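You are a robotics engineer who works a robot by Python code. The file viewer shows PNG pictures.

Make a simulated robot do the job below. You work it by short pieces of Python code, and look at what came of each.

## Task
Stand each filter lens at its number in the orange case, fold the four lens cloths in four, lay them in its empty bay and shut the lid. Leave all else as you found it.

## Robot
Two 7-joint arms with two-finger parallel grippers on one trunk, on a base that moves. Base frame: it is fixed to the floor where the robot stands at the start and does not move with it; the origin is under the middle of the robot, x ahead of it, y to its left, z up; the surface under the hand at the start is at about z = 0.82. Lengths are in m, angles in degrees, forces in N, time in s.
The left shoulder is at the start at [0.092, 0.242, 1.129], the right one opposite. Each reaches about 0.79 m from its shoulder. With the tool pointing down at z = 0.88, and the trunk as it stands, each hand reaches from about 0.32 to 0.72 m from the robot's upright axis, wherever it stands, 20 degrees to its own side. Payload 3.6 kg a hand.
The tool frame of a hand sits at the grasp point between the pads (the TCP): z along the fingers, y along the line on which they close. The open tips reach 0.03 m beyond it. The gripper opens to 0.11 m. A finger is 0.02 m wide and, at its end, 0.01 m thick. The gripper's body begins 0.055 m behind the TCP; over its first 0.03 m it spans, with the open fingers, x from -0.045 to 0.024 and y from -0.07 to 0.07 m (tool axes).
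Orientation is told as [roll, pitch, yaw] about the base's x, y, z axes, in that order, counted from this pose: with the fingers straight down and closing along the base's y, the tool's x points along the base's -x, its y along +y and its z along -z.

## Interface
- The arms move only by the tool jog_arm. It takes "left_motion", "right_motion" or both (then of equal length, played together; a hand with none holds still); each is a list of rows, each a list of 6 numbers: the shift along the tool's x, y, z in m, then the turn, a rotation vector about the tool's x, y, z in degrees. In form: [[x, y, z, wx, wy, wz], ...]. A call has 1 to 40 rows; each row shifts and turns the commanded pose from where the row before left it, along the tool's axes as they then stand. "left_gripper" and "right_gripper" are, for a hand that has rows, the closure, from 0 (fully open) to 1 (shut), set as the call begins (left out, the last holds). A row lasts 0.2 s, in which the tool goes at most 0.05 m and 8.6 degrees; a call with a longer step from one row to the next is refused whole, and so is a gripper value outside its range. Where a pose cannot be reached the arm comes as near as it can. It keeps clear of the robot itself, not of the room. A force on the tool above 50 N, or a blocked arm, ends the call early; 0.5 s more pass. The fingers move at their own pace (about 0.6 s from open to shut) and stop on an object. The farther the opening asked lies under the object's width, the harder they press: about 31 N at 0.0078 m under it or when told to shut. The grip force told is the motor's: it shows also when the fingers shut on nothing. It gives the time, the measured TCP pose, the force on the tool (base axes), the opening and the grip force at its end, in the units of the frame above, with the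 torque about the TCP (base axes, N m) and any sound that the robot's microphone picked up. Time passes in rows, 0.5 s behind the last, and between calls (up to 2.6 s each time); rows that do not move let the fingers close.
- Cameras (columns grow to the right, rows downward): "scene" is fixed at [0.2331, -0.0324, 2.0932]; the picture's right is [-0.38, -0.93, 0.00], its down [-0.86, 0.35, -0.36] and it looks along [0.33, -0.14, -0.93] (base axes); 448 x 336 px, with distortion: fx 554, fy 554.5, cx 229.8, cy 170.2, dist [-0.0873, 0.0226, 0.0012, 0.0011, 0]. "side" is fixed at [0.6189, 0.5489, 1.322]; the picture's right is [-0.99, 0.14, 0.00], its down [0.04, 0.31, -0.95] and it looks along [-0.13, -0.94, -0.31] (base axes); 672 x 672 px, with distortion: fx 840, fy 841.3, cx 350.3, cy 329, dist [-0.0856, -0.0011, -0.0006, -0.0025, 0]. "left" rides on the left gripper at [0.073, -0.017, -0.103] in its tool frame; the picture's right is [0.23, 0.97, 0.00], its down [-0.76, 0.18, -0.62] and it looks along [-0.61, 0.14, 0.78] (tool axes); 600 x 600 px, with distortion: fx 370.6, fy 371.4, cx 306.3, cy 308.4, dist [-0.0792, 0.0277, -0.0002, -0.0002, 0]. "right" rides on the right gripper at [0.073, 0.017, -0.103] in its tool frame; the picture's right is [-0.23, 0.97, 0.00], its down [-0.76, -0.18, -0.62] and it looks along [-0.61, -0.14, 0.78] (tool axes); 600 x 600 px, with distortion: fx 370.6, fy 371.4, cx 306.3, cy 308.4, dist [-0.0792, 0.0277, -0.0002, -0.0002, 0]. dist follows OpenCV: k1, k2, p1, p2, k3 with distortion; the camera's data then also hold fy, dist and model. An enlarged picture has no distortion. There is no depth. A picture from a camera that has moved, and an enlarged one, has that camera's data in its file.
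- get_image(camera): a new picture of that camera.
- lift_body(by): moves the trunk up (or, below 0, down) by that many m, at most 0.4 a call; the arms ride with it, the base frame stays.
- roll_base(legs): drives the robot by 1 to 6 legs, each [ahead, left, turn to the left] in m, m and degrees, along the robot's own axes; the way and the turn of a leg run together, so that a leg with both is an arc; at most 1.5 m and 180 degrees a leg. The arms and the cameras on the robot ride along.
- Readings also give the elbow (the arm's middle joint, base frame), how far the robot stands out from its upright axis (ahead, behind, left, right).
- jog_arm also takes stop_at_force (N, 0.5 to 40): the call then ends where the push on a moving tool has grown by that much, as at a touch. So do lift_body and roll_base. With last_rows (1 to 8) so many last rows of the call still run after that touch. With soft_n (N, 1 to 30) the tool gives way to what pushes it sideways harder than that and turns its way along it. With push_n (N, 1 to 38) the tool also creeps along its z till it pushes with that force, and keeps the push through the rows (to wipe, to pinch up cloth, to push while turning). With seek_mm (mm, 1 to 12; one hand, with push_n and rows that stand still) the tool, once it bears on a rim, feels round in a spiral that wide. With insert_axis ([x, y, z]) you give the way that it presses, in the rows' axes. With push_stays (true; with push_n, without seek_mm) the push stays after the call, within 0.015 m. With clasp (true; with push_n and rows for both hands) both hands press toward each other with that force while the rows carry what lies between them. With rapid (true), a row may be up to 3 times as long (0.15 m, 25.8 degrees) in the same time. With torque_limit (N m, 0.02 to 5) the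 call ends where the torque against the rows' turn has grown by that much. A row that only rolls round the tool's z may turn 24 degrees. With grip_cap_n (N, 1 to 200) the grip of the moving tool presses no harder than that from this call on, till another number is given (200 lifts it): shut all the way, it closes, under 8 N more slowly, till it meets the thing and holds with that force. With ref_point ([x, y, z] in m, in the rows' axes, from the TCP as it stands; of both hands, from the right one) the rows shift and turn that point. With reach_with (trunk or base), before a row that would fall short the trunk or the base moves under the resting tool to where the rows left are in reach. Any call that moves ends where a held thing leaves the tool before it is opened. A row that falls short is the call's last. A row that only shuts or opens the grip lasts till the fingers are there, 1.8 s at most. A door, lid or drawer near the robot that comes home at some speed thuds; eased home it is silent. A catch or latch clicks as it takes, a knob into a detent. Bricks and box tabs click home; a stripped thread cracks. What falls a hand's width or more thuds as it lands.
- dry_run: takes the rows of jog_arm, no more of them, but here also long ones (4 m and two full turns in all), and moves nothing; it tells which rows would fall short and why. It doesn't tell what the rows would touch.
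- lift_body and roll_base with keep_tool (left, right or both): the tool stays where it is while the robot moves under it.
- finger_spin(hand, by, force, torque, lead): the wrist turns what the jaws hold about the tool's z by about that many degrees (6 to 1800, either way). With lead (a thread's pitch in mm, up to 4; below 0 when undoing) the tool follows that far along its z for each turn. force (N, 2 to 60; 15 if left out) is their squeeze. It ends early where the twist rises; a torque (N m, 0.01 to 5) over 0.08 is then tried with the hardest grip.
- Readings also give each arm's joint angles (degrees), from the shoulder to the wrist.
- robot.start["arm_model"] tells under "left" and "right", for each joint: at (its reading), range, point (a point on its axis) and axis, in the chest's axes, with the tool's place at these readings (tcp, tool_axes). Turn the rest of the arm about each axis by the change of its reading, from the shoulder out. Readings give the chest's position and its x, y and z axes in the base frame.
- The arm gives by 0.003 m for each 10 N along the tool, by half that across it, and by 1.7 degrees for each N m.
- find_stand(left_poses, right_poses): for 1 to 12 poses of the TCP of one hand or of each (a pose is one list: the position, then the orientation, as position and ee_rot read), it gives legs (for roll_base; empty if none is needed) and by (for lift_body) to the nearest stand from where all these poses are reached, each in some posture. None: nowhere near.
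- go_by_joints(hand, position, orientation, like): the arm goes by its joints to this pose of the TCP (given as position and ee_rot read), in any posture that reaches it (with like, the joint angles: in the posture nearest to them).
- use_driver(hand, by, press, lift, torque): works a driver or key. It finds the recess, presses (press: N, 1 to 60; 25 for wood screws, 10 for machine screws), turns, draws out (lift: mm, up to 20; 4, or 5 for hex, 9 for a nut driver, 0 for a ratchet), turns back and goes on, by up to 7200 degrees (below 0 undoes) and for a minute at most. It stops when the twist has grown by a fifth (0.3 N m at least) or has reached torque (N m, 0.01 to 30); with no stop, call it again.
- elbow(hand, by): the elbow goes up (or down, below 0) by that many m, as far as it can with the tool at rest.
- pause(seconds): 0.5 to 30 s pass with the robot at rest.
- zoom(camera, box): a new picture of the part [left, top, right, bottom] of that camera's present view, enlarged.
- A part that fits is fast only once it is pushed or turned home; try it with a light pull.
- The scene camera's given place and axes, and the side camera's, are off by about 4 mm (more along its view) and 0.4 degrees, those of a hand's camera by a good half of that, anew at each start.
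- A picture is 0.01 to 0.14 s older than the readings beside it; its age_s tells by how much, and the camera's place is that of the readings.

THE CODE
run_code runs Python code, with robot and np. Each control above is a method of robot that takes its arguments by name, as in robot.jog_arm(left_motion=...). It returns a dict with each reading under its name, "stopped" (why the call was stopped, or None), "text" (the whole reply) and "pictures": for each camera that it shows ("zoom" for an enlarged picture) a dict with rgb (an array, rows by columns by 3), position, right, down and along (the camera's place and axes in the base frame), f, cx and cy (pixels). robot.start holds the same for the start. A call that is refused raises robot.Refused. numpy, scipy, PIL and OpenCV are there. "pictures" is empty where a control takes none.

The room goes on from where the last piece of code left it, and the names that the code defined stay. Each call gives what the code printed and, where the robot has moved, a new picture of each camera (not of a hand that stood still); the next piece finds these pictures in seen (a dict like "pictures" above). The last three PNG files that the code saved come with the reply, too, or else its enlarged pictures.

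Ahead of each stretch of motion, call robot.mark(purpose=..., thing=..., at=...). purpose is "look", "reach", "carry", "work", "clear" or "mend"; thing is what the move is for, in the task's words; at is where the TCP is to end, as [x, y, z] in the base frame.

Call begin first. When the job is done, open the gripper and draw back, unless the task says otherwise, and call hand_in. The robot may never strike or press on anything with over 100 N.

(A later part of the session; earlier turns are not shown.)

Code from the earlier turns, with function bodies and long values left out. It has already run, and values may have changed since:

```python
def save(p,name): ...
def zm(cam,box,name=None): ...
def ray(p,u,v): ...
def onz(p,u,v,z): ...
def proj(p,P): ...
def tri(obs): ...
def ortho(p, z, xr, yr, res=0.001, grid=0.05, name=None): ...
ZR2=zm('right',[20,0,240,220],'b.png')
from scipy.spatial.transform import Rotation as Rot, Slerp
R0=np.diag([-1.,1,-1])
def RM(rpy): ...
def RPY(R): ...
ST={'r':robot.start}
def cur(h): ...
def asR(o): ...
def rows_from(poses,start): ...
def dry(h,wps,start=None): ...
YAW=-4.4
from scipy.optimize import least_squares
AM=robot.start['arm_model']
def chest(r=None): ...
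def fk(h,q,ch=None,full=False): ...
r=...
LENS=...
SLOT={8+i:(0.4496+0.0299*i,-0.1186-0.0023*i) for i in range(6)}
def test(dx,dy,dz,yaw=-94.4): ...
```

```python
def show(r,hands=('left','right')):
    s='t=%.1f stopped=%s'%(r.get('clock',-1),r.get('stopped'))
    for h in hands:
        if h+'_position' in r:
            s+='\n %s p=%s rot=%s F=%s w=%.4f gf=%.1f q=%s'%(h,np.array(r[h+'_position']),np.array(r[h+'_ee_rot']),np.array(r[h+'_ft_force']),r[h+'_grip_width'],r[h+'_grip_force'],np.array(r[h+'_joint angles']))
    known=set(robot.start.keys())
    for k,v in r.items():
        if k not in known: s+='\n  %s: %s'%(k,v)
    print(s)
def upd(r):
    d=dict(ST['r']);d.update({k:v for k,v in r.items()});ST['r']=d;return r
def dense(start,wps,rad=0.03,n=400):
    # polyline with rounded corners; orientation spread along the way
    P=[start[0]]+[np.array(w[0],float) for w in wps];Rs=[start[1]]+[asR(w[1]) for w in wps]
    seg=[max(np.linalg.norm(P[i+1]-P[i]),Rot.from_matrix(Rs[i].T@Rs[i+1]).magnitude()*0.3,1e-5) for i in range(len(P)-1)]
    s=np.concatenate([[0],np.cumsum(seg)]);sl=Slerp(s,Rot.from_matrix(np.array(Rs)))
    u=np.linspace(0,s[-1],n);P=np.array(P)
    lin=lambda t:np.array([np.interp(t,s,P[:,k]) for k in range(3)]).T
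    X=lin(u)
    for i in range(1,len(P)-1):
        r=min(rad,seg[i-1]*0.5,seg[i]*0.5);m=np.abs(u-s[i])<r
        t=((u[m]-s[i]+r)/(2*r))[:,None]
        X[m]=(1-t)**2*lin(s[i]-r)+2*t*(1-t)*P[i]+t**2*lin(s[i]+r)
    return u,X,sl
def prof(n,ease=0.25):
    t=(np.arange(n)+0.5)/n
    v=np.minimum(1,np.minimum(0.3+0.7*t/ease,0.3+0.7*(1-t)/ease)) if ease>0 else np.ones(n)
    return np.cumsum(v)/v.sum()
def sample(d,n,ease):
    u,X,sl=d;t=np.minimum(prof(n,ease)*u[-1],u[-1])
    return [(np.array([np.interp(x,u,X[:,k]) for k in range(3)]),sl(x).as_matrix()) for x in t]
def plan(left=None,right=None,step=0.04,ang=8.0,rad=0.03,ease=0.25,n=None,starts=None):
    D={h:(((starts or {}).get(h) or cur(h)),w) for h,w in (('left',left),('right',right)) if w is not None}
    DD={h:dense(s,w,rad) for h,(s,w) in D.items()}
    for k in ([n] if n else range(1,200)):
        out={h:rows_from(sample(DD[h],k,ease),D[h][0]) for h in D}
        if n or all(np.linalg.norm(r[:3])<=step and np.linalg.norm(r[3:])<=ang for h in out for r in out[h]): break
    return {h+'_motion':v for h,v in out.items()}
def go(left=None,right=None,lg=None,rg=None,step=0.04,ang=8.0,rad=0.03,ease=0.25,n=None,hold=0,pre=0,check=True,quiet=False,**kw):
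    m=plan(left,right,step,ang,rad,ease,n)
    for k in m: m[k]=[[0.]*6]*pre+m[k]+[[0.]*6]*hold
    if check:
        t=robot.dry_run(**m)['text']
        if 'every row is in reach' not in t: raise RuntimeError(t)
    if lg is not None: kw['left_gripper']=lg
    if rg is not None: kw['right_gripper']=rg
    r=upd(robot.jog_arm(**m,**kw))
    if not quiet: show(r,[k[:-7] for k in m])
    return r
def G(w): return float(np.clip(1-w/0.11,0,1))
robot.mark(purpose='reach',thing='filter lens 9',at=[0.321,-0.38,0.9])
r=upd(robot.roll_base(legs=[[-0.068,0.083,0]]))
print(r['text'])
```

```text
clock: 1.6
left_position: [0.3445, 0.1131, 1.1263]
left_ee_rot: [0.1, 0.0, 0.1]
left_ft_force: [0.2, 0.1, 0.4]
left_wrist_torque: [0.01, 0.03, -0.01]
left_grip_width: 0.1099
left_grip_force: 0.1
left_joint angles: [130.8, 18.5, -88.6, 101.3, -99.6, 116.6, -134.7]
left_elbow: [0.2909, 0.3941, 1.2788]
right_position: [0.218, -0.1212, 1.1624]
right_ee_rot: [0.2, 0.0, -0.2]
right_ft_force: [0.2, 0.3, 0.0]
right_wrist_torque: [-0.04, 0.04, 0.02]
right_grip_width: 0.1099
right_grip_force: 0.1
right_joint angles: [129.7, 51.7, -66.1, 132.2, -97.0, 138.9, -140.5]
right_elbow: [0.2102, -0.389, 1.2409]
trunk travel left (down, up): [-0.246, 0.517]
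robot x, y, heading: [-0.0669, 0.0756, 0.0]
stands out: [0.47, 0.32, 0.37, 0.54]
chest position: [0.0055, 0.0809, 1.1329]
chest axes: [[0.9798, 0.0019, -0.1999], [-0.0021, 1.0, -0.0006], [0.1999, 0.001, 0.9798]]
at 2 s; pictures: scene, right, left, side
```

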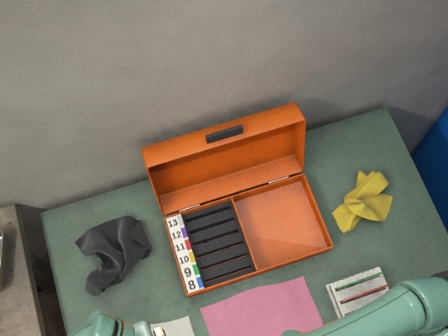

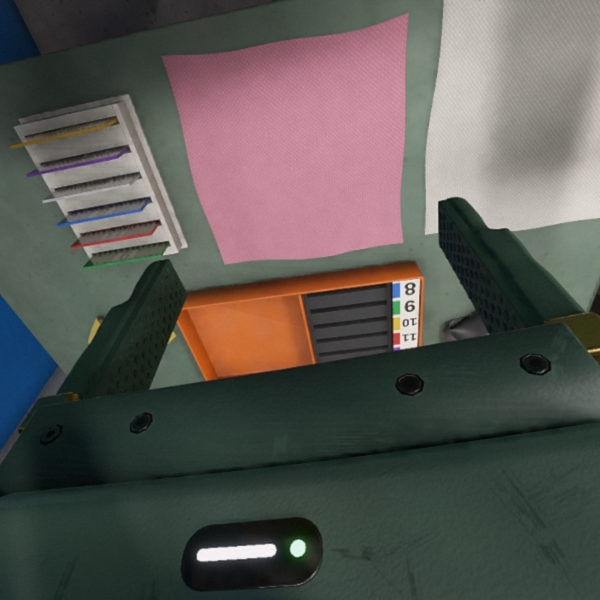

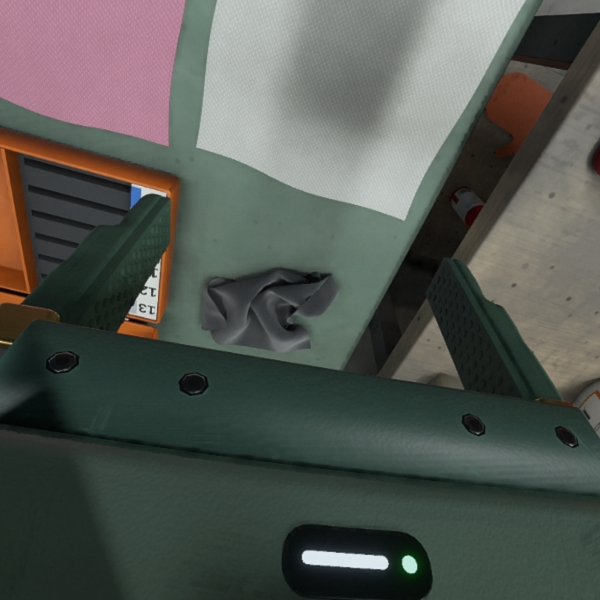

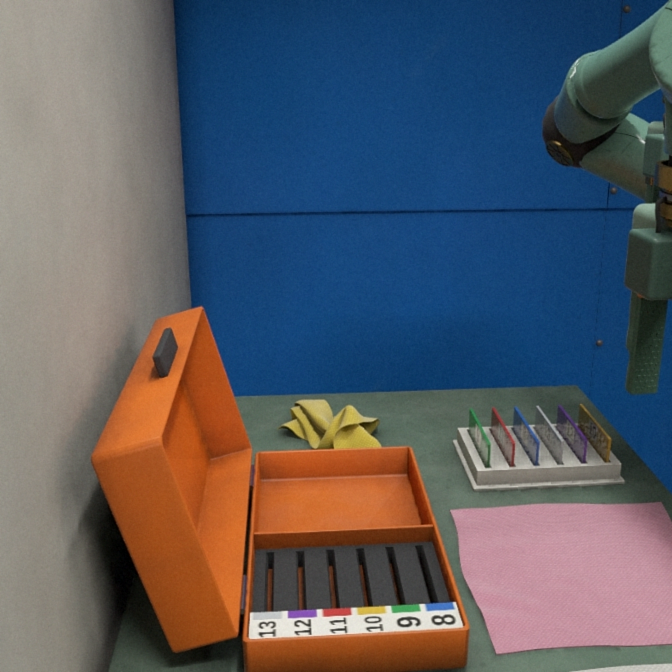

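```python
S1=dict(seen)
ortho(S1['right'],0.823,(0.05,0.7),(-0.65,0.35),res=0.001,name='a.png')
ortho(S1['left'],0.823,(0.05,0.8),(-0.35,0.55),res=0.001,name='b.png')
ZR3=zm('side',[460,385,620,485],'c.png')
```

```text
at 2 s; pictures: a.png, b.png, c.png
```

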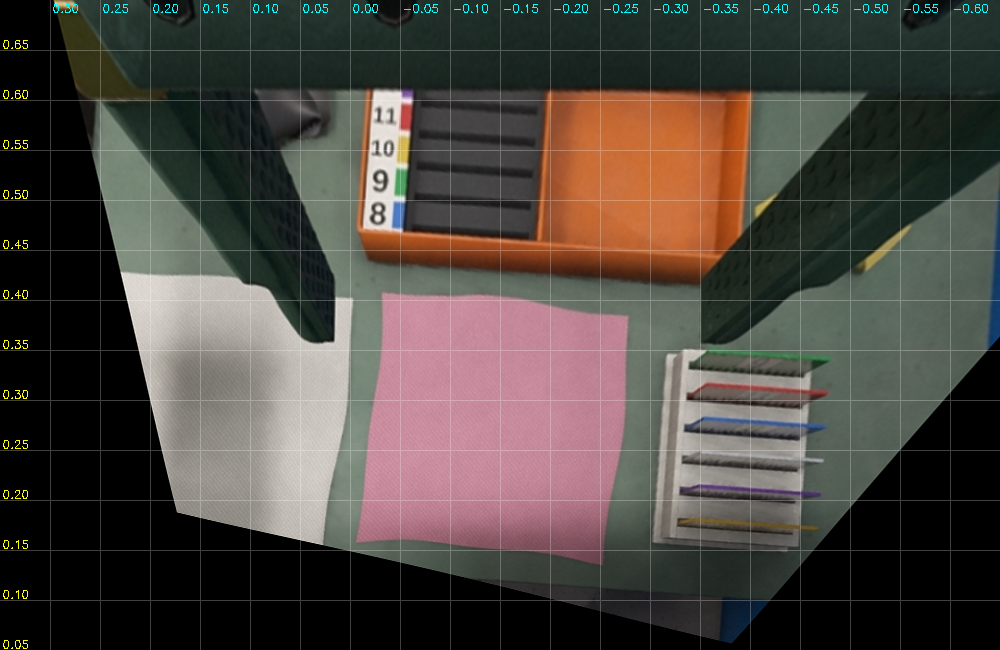

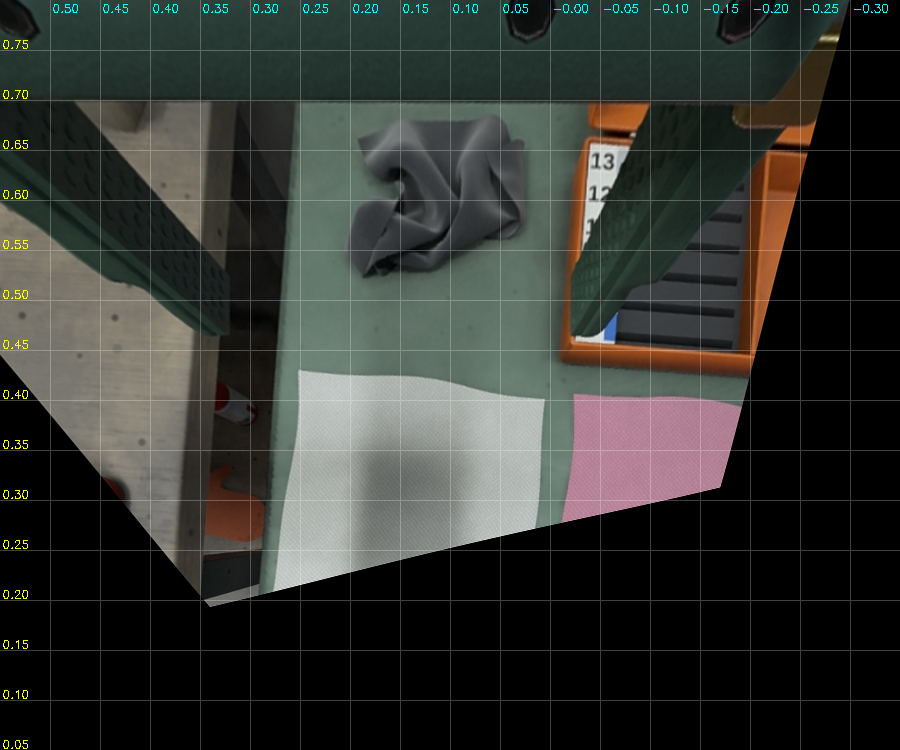

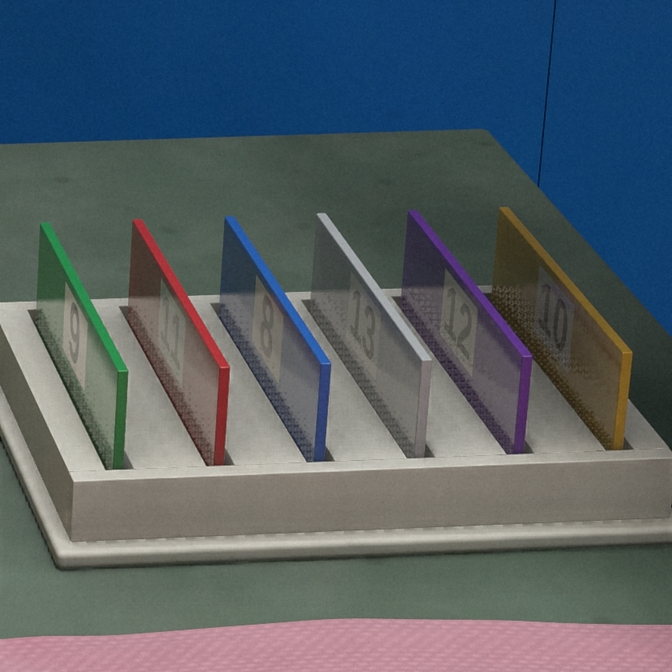

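```python
YL=-94.4
robot.mark(purpose='reach',thing='filter lens 9',at=[0.321,-0.38,0.898])
r=go(right=[((0.321,-0.37,0.99),YL+12),((*LENS[9],0.93),YL)],rg=G(0.022),rad=0.06)
ZH=zm('right',[150,100,450,400],'a.png')
ZS=zm('side',[420,330,620,530],'b.png')
```

```text
t=5.5 stopped=None
 right p=[ 0.3212 -0.3799  0.9302] rot=[  0.    0.1 -94.3] F=[0.2 0.1 0. ] w=0.0220 gf=0.1 q=[ 101.    91.6  -91.1  116.3 -124.9  107.4  -95.1]
  right joints allow a turn about the tool's z of: [260.0, -70.0]
at 6 s; pictures: scene, right, side, a.png, b.png
```

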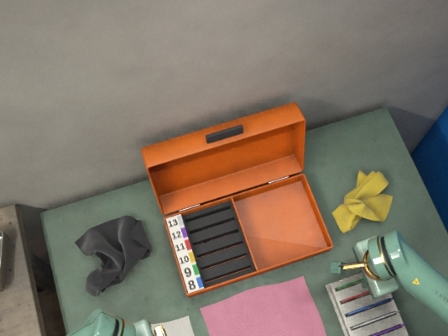

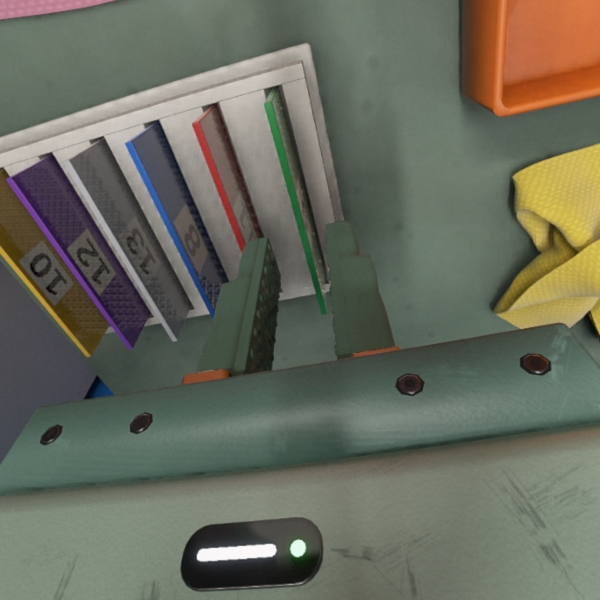

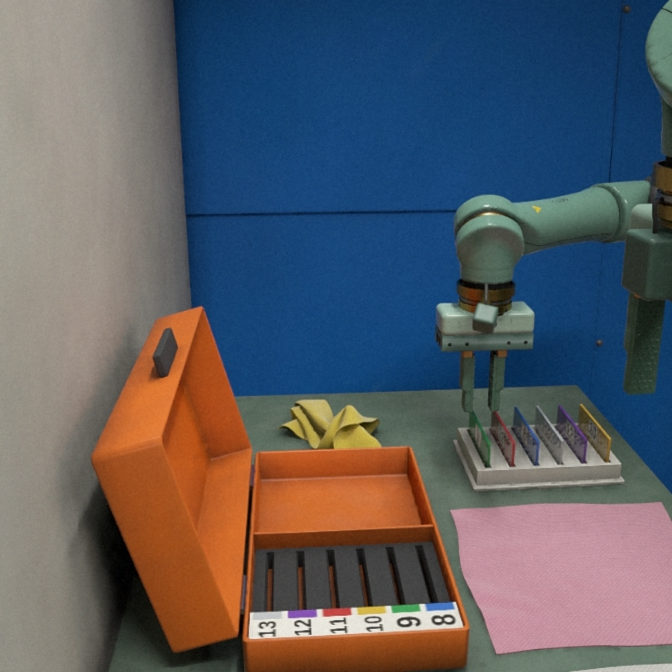

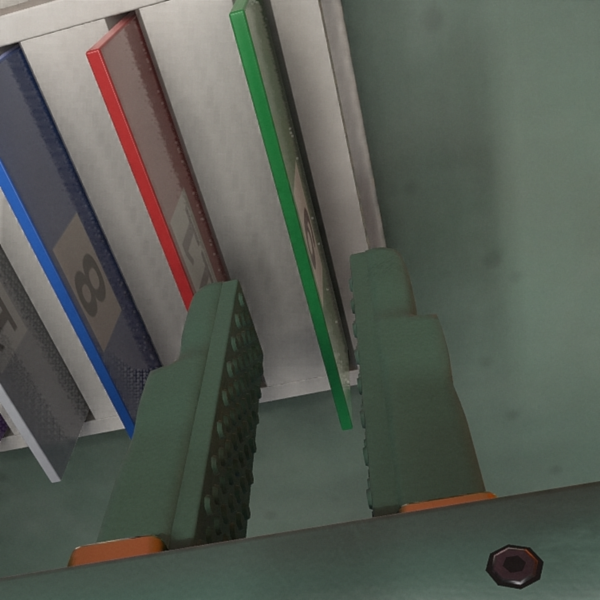

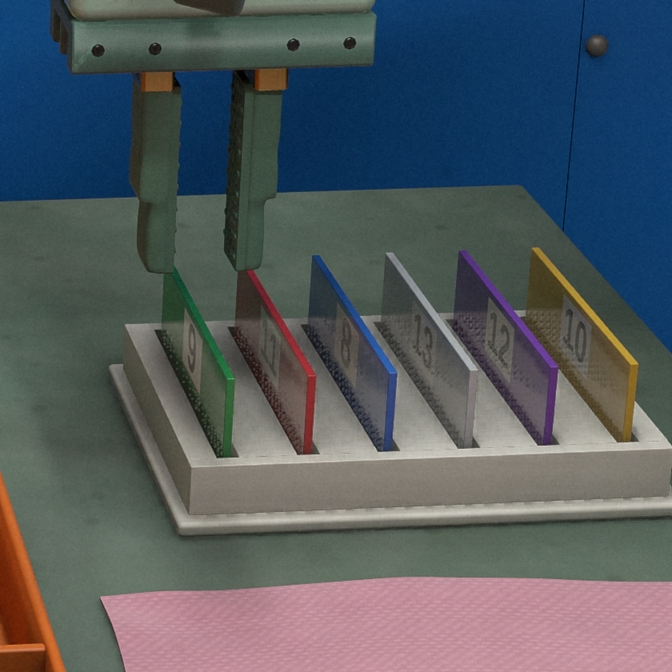

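```python
p,R=cur('right')
print(proj(ZH,[p+R@np.array([0.01,-0.011,0.03]),p+R@np.array([0.01,0.011,0.03])]))
for nm,uv in [('9 near',(237,12)),('9 far',(347,429)),('11 near',(93,52)),('13 far',(55,481))]:
    print(nm,onz(ZH,*uv,0.881),onz(ZH,*uv,0.879))
H=seen['right']
for nm,uv in [('8 near',(129,144)),('12 near',(10,179)),('12 far',(133,348)),('10 far',(88,356)),('13 near',(71,159))]:
    print(nm,onz(H,*uv,0.881))
print(tri([(ZH,237,12),(ZR2,500,517)]),tri([(ZH,347,429),(ZR2,259,555)]),tri([(ZH,93,52),(ZR2,473,447)]))
print('side proj tips',proj(ZS,[p+R@np.array([0.01,-0.011,0.03]),p+R@np.array([0.01,0.011,0.03])]))
```

```text
[[248.0262 271.1265]
 [353.8056 248.276 ]]
9 near [ 0.3231 -0.3272  0.881 ] [ 0.3229 -0.3275  0.879 ]
9 far [ 0.3153 -0.4307  0.881 ] [ 0.315  -0.4323  0.879 ]
11 near [ 0.2941 -0.3252  0.881 ] [ 0.2935 -0.3254  0.879 ]
13 far [ 0.2286 -0.424   0.881 ] [ 0.2271 -0.4255  0.879 ]
8 near [ 0.2653 -0.3236  0.881 ]
12 near [ 0.208 -0.319  0.881]
12 far [ 0.2019 -0.4219  0.881 ]
10 far [ 0.171  -0.4196  0.881 ]
13 near [ 0.239  -0.3208  0.881 ]
(array([ 0.3237, -0.3263,  0.8813]), [0.001, 0.001]) (array([ 0.3154, -0.4312,  0.881 ]), [0.0004, 0.0004]) (array([ 0.295 , -0.3245,  0.8827]), [0.0006, 0.0006])
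side proj tips [[235.6892 279.7226]
 [177.8219 281.3255]]
at 6 s; pictures: none, as the robot has not moved
```

```python
ZG=0.893
LENS={k:(v[0]-0.0005,v[1]) for k,v in LENS.items()}
def grip(h,w,**kw):
    r=upd(robot.jog_arm(**{h+'_motion':[[0.]*6],h+'_gripper':G(w)},**kw));show(r,[h]);return r
r=go(right=[((*LENS[9],ZG),YL)],step=0.02)
r=grip('right',0,grip_cap_n=20)
ZH=zm('right',[200,80,440,320],'a.png')
```

```text
t=6.4 stopped=None
 right p=[ 0.3205 -0.3795  0.8931] rot=[  0.    0.1 -94.3] F=[0.1 0.1 0.1] w=0.0220 gf=0.0 q=[  96.7   91.1  -93.9  115.8 -123.9   98.6  -90.8]
  right joints allow a turn about the tool's z of: [260.0, -80.0]
t=7.5 stopped=None
 right p=[ 0.3202 -0.3792  0.893 ] rot=[  0.    0.1 -94.3] F=[ 0.8 -0.2  1.7] w=0.0020 gf=28.3 q=[  96.7   91.1  -93.9  115.9 -123.9   98.6  -90.7]
  left_mean force: [0.0, -0.06, 0.16]
  right_mean force: [0.25, 0.1, 0.45]
  right joints allow a turn about the tool's z of: [260.0, -80.0]
at 7 s; pictures: scene, right, side, a.png
```

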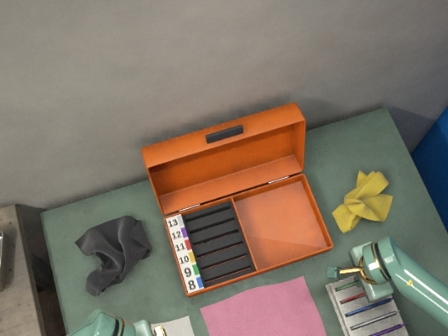

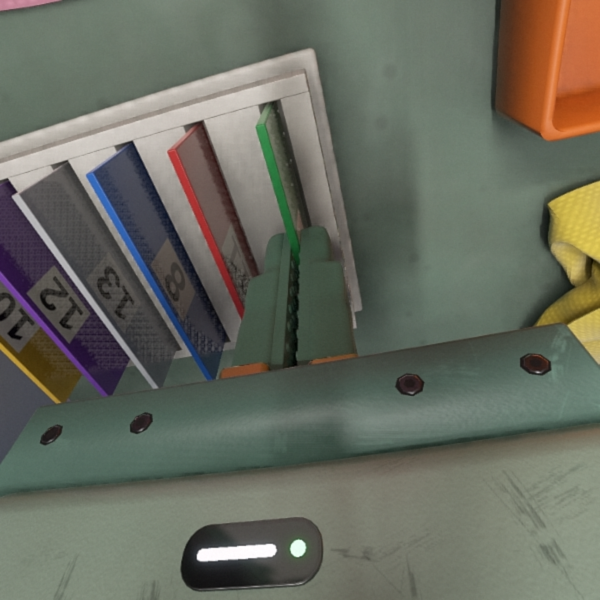

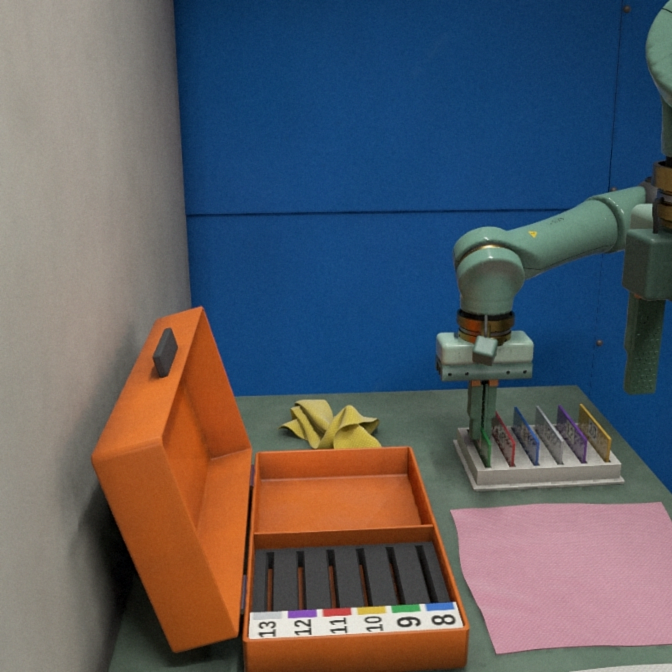

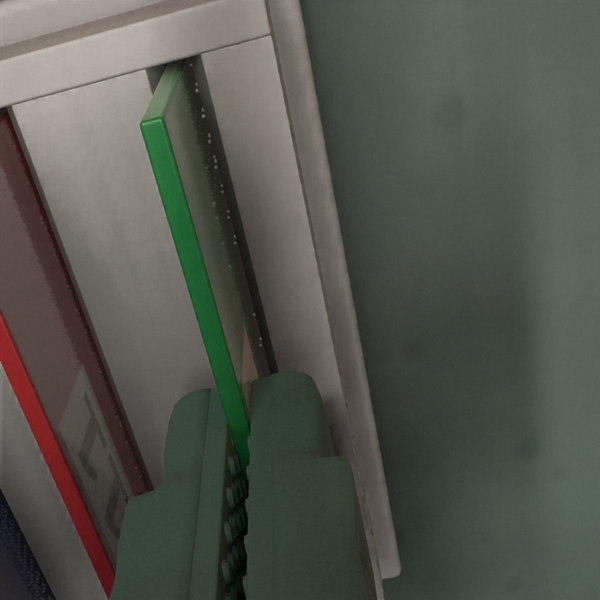

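```python
Hg9=seen['right'];ZHg9=ZH
robot.mark(purpose='carry',thing='filter lens 9',at=[*SLOT[9],ZG])
r=go(right=[((*LENS[9],0.965),YL),((SLOT[9][0],SLOT[9][1],0.965),YL),((*SLOT[9],0.938),YL)],rad=0.025)
ZH=zm('right',[200,40,440,280],'a.png')
ZS=zm('side',[300,480,480,660],'b.png')
```

```text
t=10.5 stopped=None
 right p=[ 0.48   -0.1211  0.9366] rot=[ -0.1  -0.1 -94.3] F=[0.  0.  0.1] w=0.0023 gf=19.5 q=[ 101.    39.2  -89.6   93.  -125.9  109.9  -67.4]
  right joints allow a turn about the tool's z of: [260.0, -110.0]
at 10 s; pictures: scene, right, side, a.png, b.png
```

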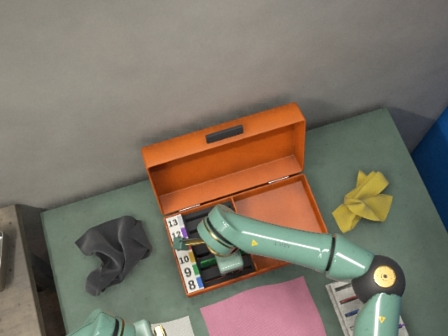

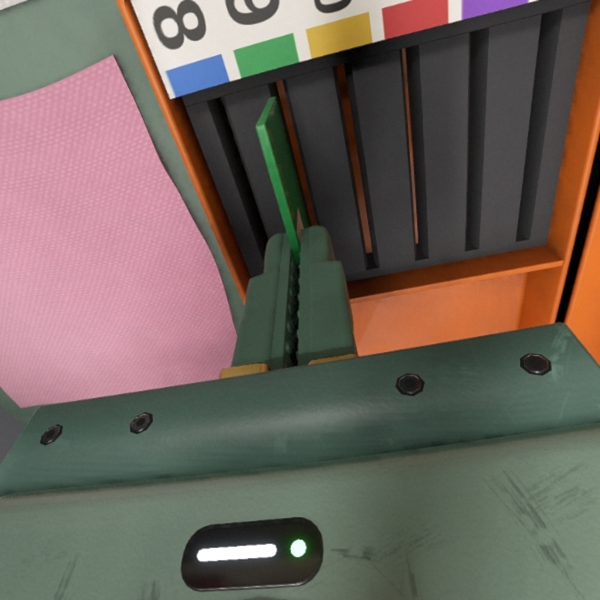

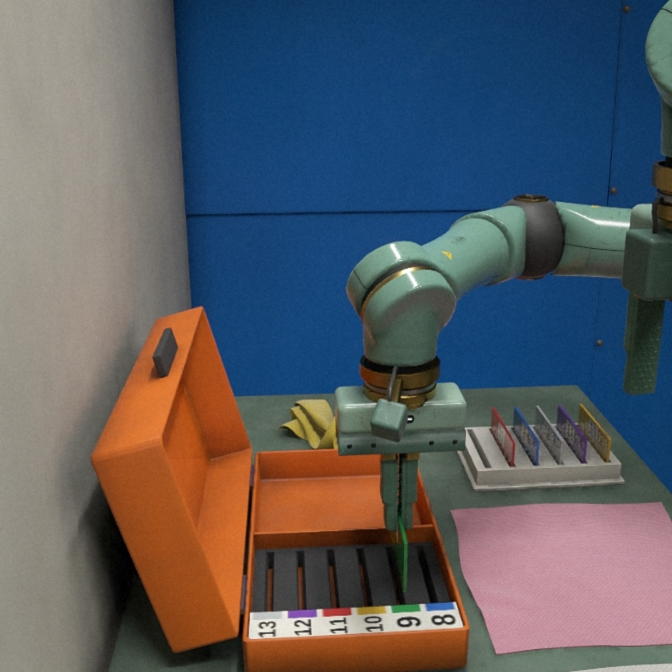

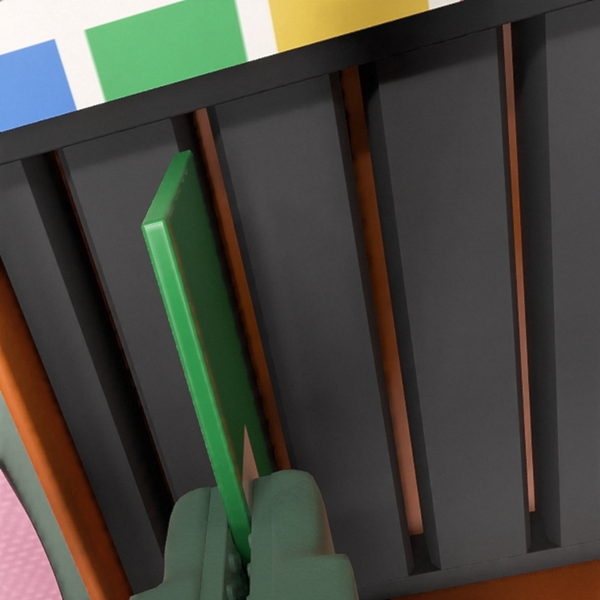

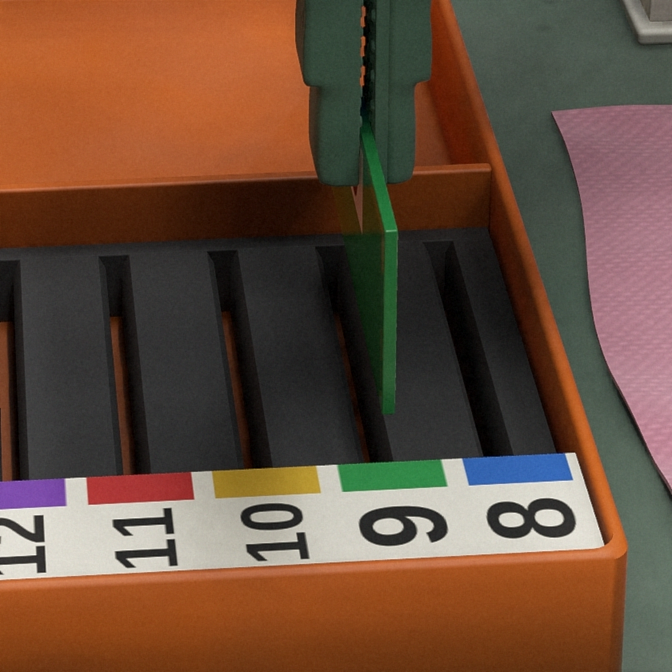

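```python
H=seen['right']
def slotpt(x,i,end,side):
    c=np.array([x[0],x[1],x[2]]);a=np.radians(x[3]);ex=np.array([np.cos(a),np.sin(a),0]);ey=np.array([-np.sin(a),np.cos(a),0])
    return c+ex*((i-9)*0.03+side*x[5]/2)+ey*end*x[4]/2
obs=[(8,1,-1,21,159),(8,1,1,61,149),(9,1,-1,172,119),(9,1,1,215,107),(10,1,-1,329,74),(10,1,1,375,62),(11,1,-1,497,26),(11,1,1,545,13),(10,-1,-1,409,576),(10,-1,1,441,570),(11,-1,-1,527,553),(11,-1,1,560,546)]
f=lambda x:np.concatenate([proj(ZH,slotpt(x,i,e,s))[0]-[u,v] for i,e,s,u,v in obs])
o=least_squares(f,[0.48,-0.12,0.845,-4.4,0.112,0.008]);print(o.x,np.abs(o.fun).max());SX=o.x
f2=lambda x:np.concatenate([proj(ZH,x)[0]-[152,224],proj(ZH,x-[0,0,0.051])[0]-[184,152]])
o=least_squares(f2,[0.48,-0.07,0.92]);print('lens near top',o.x,o.fun)
p,R=cur('right');print('in tool',R.T@(o.x-p))
print('slot near end',slotpt(SX,9,1,0))
print('side',proj(ZS,[o.x,o.x-[0,0,0.051],slotpt(SX,9,-1,0)]))
print(tri([(ZH,152,224),(ZS,391,232)]),tri([(ZH,184,152),(ZS,389,413)]),tri([(ZH,425,573),(ZS,223,251)]))
```

```text
[ 0.4788 -0.1218  0.8468 -4.1964  0.1108  0.0083] 1.202320501762415
lens near top [ 0.4819 -0.0692  0.9223] [ 0.448   0.1913 -0.6142 -0.2623]
in tool [ 0.052  -0.0019  0.0143]
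slot near end [ 0.4828 -0.0666  0.8468]
side [[389.5246 226.075 ]
 [385.2081 409.2909]
 [330.3758 248.7123]]
(array([ 0.4815, -0.0695,  0.9204]), [0.0, 0.0]) (array([ 0.4814, -0.0693,  0.87  ]), [0.0005, 0.0005]) (array([ 0.5047, -0.1787,  0.8477]), [0.0001, 0.0001])
at 10 s; pictures: none, as the robot has not moved
```

```python
p,R=cur('right')
tgt=np.array([p[0]+0.0006,p[1]+0.0011])
r=go(right=[((*tgt,0.922),YL),((*tgt,0.887),YL)],step=0.006,ease=0,stop_at_force=4,rad=0.004)
ZH=zm('right',[200,40,440,280],'a.png')
ZS=zm('side',[300,480,480,660],'b.png')
```

```text
t=13.1 stopped=stopped in row 9 (right hand): the force on the tool changed by as much as was asked; the commanded pose now lies on the row's line, as far along as the tool got
 right p=[ 0.4807 -0.1206  0.8949] rot=[ -0.2  -0.2 -94.3] F=[0.4 0.  0.1] w=0.0023 gf=19.1 q=[  96.2   38.7  -90.2   92.1 -127.4  105.1  -65.3]
  right joints allow a turn about the tool's z of: [260.0, -110.0]
  stopped in row 9 (right hand): the force on the tool changed by as much as was asked; the commanded pose now lies on the row's line, as far along as the tool got
at 13 s; pictures: scene, right, side, a.png, b.png
```

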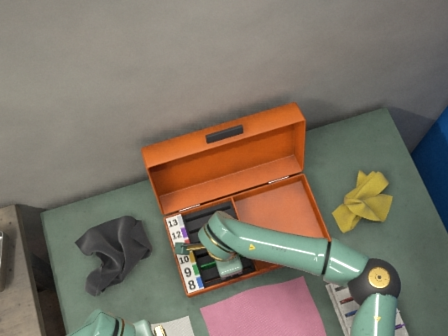

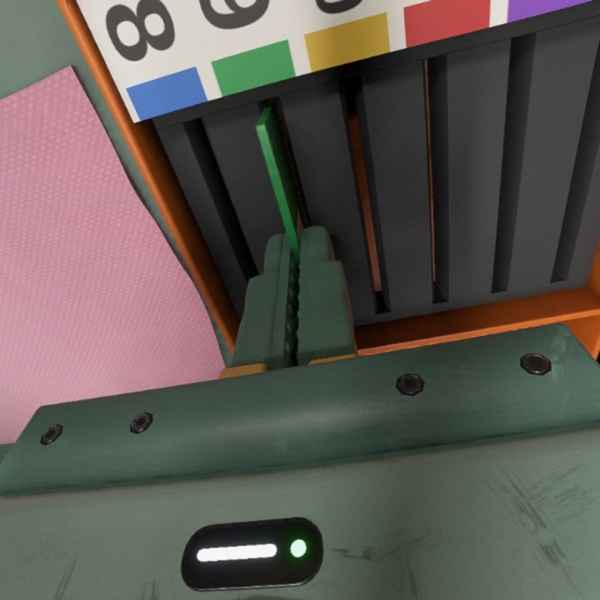

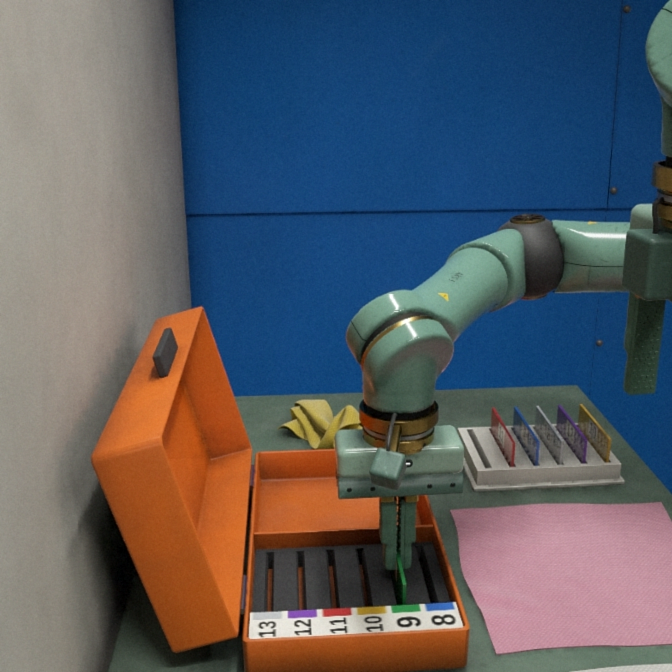

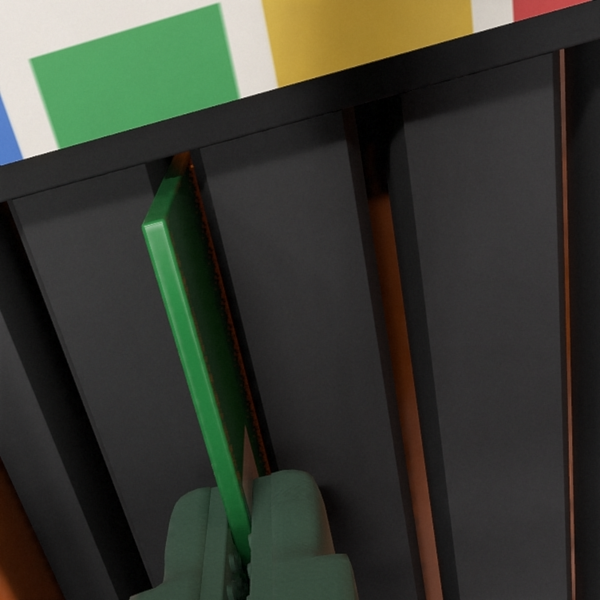

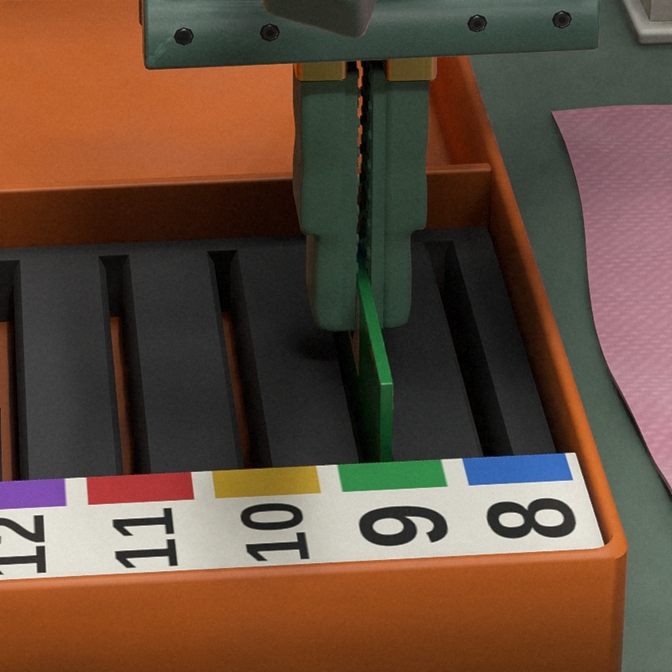

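```python
a=np.radians(-4.3);EX=np.array([np.cos(a),np.sin(a)]);EY=np.array([-np.sin(a),np.cos(a)])
S9=np.array([0.4805,-0.1198])
SLOT={i:tuple(S9+EX*0.03*(i-9)) for i in range(8,14)}
def release_and_fetch(prev,n,zg=ZG,w=0.018):
    robot.mark(purpose='clear',thing='filter lens %d'%prev,at=[*SLOT[prev],0.93])
    grip('right',w)
    p,R=cur('right')
    robot.mark(purpose='reach',thing='filter lens %d'%n,at=[*LENS[n],zg])
    return go(right=[((p[0],p[1],0.945),YL),((*LENS[n],0.945),YL),((*LENS[n],zg),YL)],rad=0.022,rg=G(0.02))
def take_and_carry(n,zg=ZG):
    r=grip('right',0)
    if r['right_grip_width']<0.001: raise RuntimeError('no lens')
    robot.mark(purpose='carry',thing='filter lens %d'%n,at=[*SLOT[n],zg])
    zc=zg+0.072
    return go(right=[((*LENS[n],zc),YL),((*SLOT[n],zc),YL),((*SLOT[n],zg+0.045),YL)],rad=0.022)
release_and_fetch(9,11)
ZH0=zm('right',[200,40,440,280],'a.png')
take_and_carry(11)
ZH=zm('right',[200,40,440,280],'b.png')
ZS=zm('side',[260,480,440,660],'c.png')
```

```text
t=13.8 stopped=None
 right p=[ 0.4809 -0.1204  0.8947] rot=[ -0.2  -0.2 -94.8] F=[0.1 0.  0.3] w=0.0183 gf=0.1 q=[  96.2   38.7  -90.2   92.  -127.4  105.1  -64.8]
  left_mean force: [-0.03, 0.09, 0.24]
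  right_mean force: [0.22, 0.04, 0.18]
  right joints allow a turn about the tool's z of: [260.0, -110.0]
t=16.9 stopped=None
 right p=[ 0.2908 -0.3778  0.8914] rot=[  0.1   0.  -94.3] F=[-0.2  0.   0.1] w=0.0183 gf=0.0 q=[  97.    96.3  -95.2  121.7 -124.5   97.6  -89.7]
  right joints allow a turn about the tool's z of: [260.0, -80.0]
t=17.8 stopped=None
 right p=[ 0.2912 -0.3777  0.8919] rot=[  0.1   0.  -94.3] F=[ 0.2 -0.2  1.9] w=0.0020 gf=30.8 q=[  97.    96.2  -95.1  121.6 -124.5   97.9  -89.8]
  left_mean force: [0.04, 0.09, 0.15]
  right_mean force: [0.01, 0.0, 0.8]
  right joints allow a turn about the tool's z of: [260.0, -80.0]
t=21.0 stopped=None
 right p=[ 0.5399 -0.123   0.9389] rot=[  0.2   0.1 -94.3] F=[ 0.3  0.  -0.3] w=0.0023 gf=19.0 q=[ 100.7   31.3  -88.6   74.2 -126.8  110.3  -78.4]
  right joints allow a turn about the tool's z of: [270.0, -100.0]
at 21 s; pictures: scene, right, side, a.png, b.png, c.png
```

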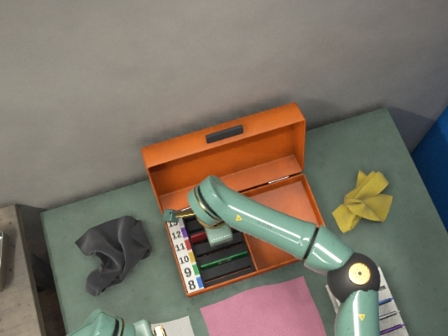

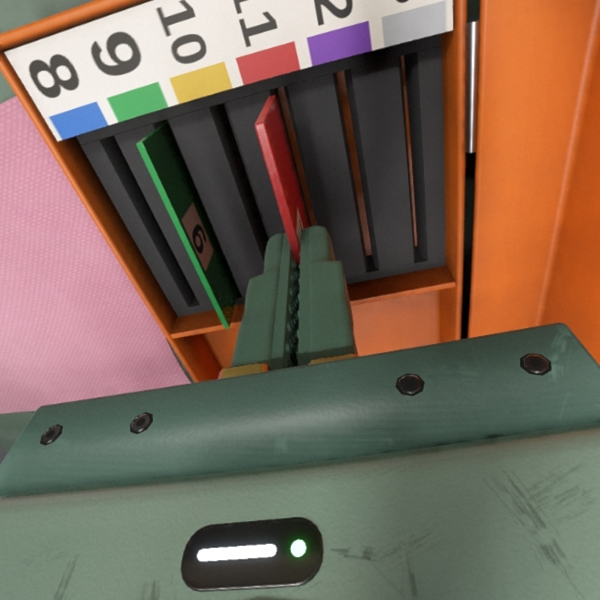

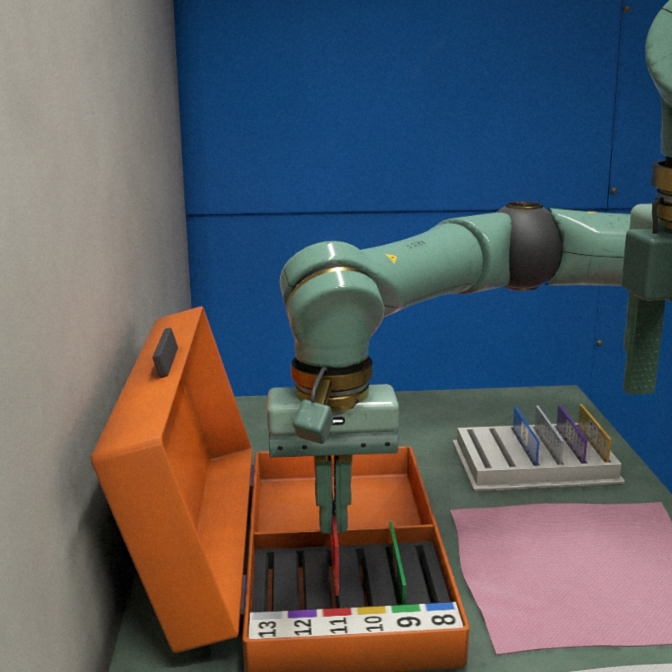

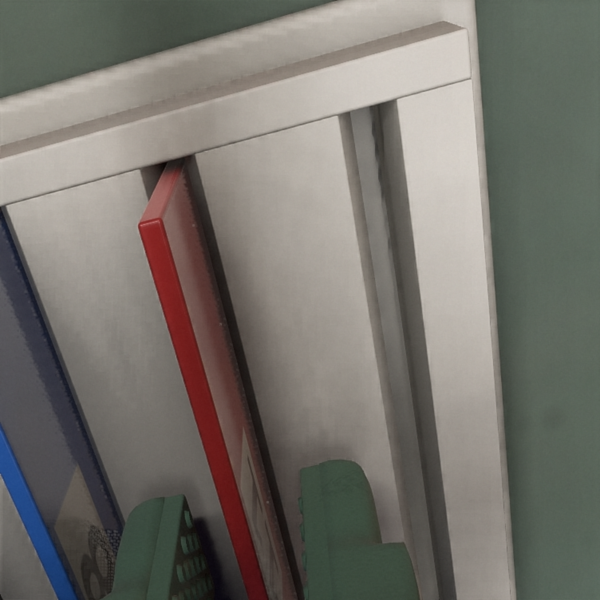

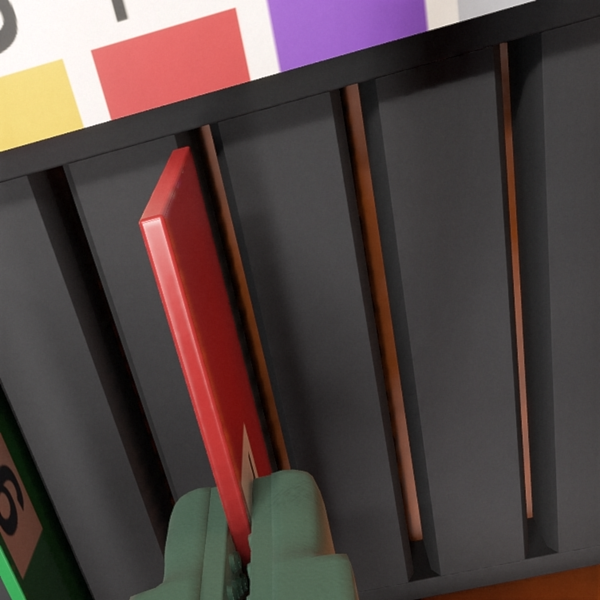

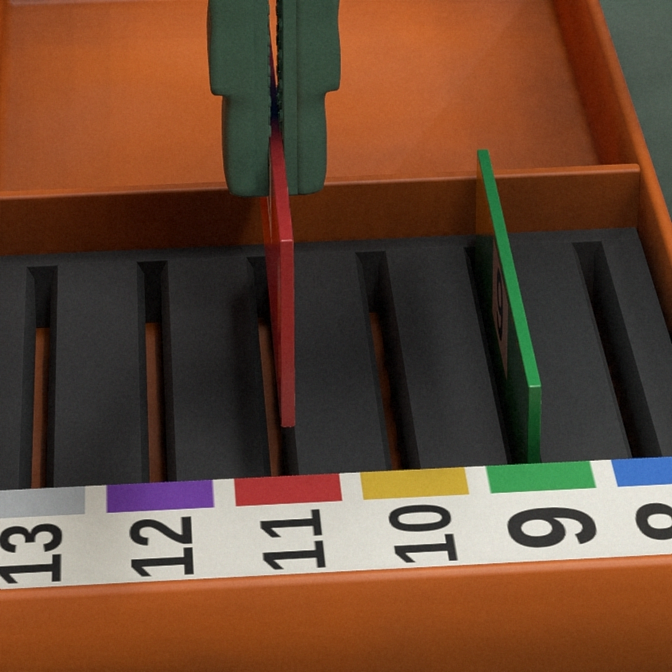

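```python
def align(ZH,obs,top,bot,n):
    f=lambda x:np.concatenate([proj(ZH,slotpt([*x,0.1108,0.0083],i,e,s))[0]-[u,v] for i,e,s,u,v in obs])
    o=least_squares(f,[0.48,-0.12,0.845,-4.4]);X=[*o.x,0.1108,0.0083];print('slots',o.x,np.abs(o.fun).max())
    f2=lambda x:np.concatenate([proj(ZH,x)[0]-top,proj(ZH,x-[0,0,0.051])[0]-bot])
    p,R=cur('right')
    o=least_squares(f2,p+[0,0.05,-0.015]);print('lens in tool',R.T@(o.x-p))
    d=(slotpt(X,n,1,0)-o.x)[:2]-EY*0.0014
    print('shift',d,'target',p[:2]+d);return p[:2]+d
tgt=align(ZH,[(10,1,-1,27,175),(10,1,1,66,165),(11,1,-1,175,134),(11,1,1,217,123),(12,1,-1,331,92),(12,1,1,376,80),(13,1,-1,496,44),(13,1,1,542,33),(12,-1,-1,409,582),(12,-1,1,440,576),(13,-1,-1,526,559),(13,-1,1,558,553)],(150,219),(181,149),11)
```

```text
slots [ 0.4792 -0.1218  0.8476 -4.2343] 1.7914548398097168
lens in tool [ 0.0529 -0.0016  0.0131]
shift [ 0.0007 -0.0022] target [ 0.5406 -0.1252]
at 21 s; pictures: none, as the robot has not moved
```

```python
def insert(tgt,zend):
    p,R=cur('right')
    return go(right=[((*tgt,p[2]-0.014),YL),((*tgt,zend),YL)],step=0.006,ease=0,stop_at_force=4,rad=0.004)
r=insert(tgt,0.890)
assert r['right_position'][2]<0.898
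S9=np.array([0.4805,-0.1207])
SLOT={i:tuple(S9+EX*0.03*(i-9)) for i in range(8,14)}
release_and_fetch(11,8,zg=0.8995)
take_and_carry(8,zg=0.8995)
ZH=zm('right',[200,40,440,280],'b.png')
ZS=zm('side',[300,480,480,660],'c.png')
```

```text
t=23.6 stopped=stopped in row 9 (right hand): the force on the tool changed by as much as was asked; the commanded pose now lies on the row's line, as far along as the tool got
 right p=[ 0.5408 -0.1254  0.8947] rot=[  0.2   0.  -94.3] F=[-0.1  0.3  0. ] w=0.0023 gf=18.6 q=[  96.    31.1  -88.7   73.3 -127.4  105.1  -76.5]
  right joints allow a turn about the tool's z of: [260.0, -100.0]
  stopped in row 9 (right hand): the force on the tool changed by as much as was asked; the commanded pose now lies on the row's line, as far along as the tool got
t=24.2 stopped=None
 right p=[ 0.5409 -0.1265  0.8939] rot=[  0.2   0.  -94.3] F=[-0.1  0.1  0.3] w=0.0183 gf=0.0 q=[  95.9   31.2  -88.7   73.2 -127.4  105.   -76.6]
  left_mean force: [-0.04, -0.04, 0.16]
  right_mean force: [-0.1, 0.03, -0.07]
  right joints allow a turn about the tool's z of: [260.0, -100.0]
t=28.0 stopped=None
 right p=[ 0.2604 -0.374   0.9004] rot=[ -0.2   0.  -94.4] F=[ 0.  -0.1 -0.1] w=0.0183 gf=0.0 q=[  96.7  101.7  -93.8  127.4 -124.9   99.6  -90.2]
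  right joints allow a turn about the tool's z of: [270.0, -80.0]
t=28.7 stopped=None
 right p=[ 0.2607 -0.3739  0.9012] rot=[ -0.3   0.  -94.3] F=[-0.4 -0.1  1.3] w=0.0023 gf=17.3 q=[  96.7  101.7  -93.6  127.4 -124.8   99.8  -90.4]
  left_mean force: [-0.06, -0.05, 0.15]
  right_mean force: [-0.07, -0.07, 0.35]
  right joints allow a turn about the tool's z of: [270.0, -80.0]
t=32.3 stopped=None
 right p=[ 0.4523 -0.1194  0.9449] rot=[  0.   -0.1 -94.6] F=[-0.4 -0.1 -0.2] w=0.0023 gf=18.8 q=[  99.1   42.2  -85.6  100.8 -128.9  114.   -64.3]
  right joints allow a turn about the tool's z of: [260.0, -110.0]
at 32 s; pictures: scene, right, side, b.png, c.png
```

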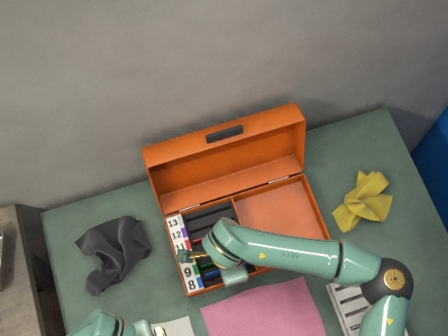

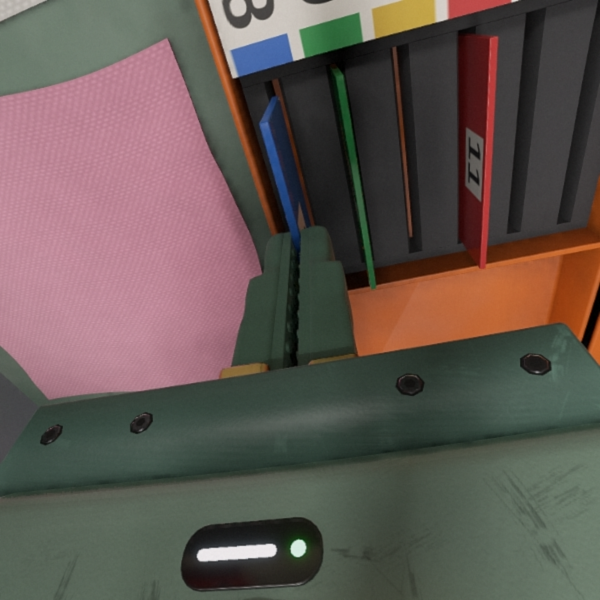

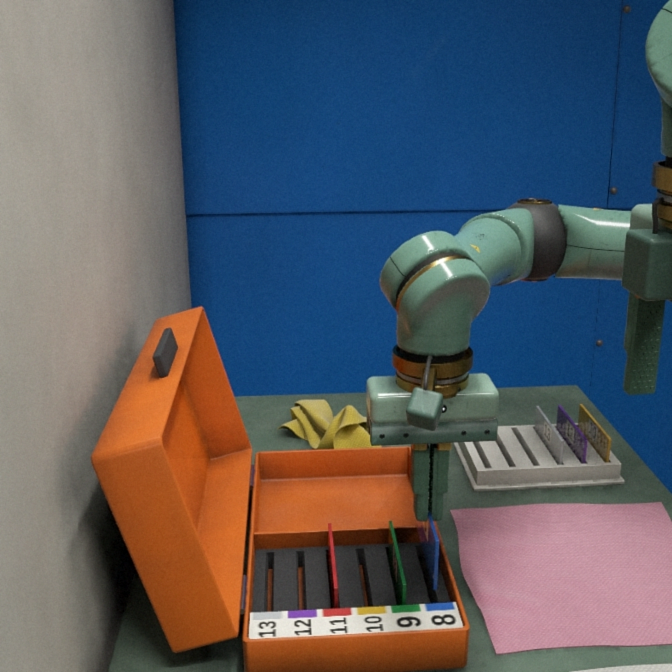

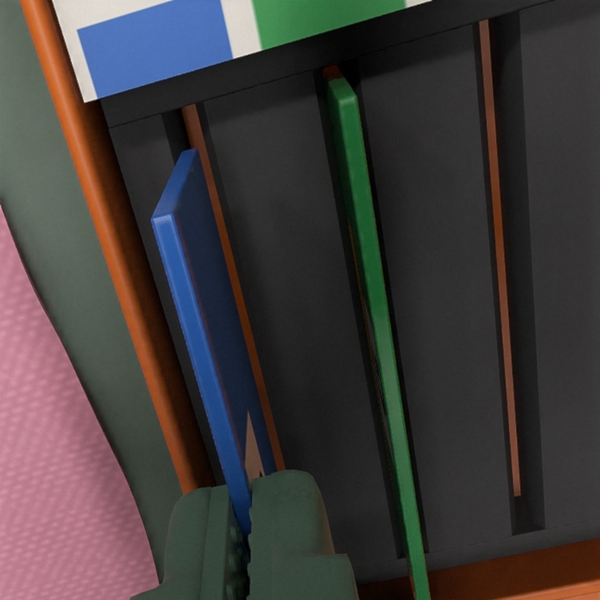

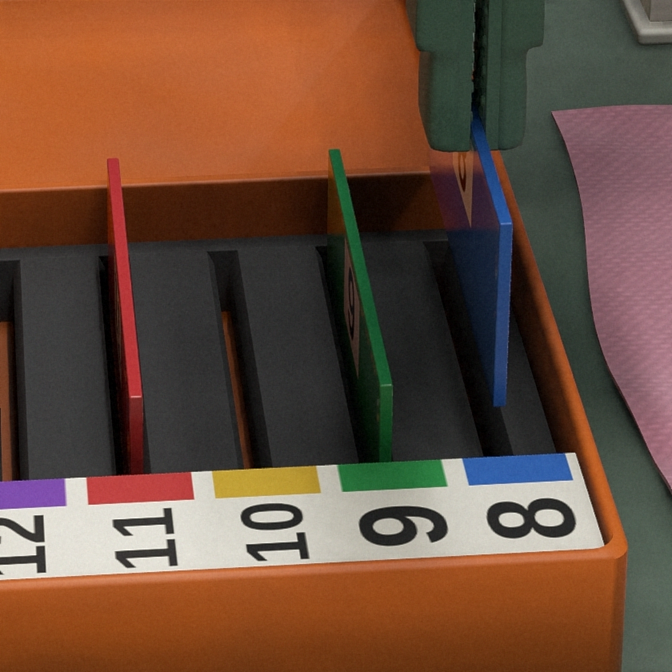

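```python
tgt=align(ZH,[(8,1,-1,161,113),(8,1,1,202,102),(9,1,-1,314,71),(9,1,1,359,59),(10,1,-1,473,23),(10,1,1,520,11),(9,-1,-1,398,559),(9,-1,1,429,553),(10,-1,-1,513,536),(10,-1,1,545,529)],(162,218),(188,151),8)
```

```text
slots [ 0.479  -0.1217  0.847  -4.2562] 1.8649722958106736
lens in tool [ 0.0508 -0.002   0.0236]
shift [-0.0013  0.003 ] target [ 0.451  -0.1164]
at 32 s; pictures: none, as the robot has not moved
```

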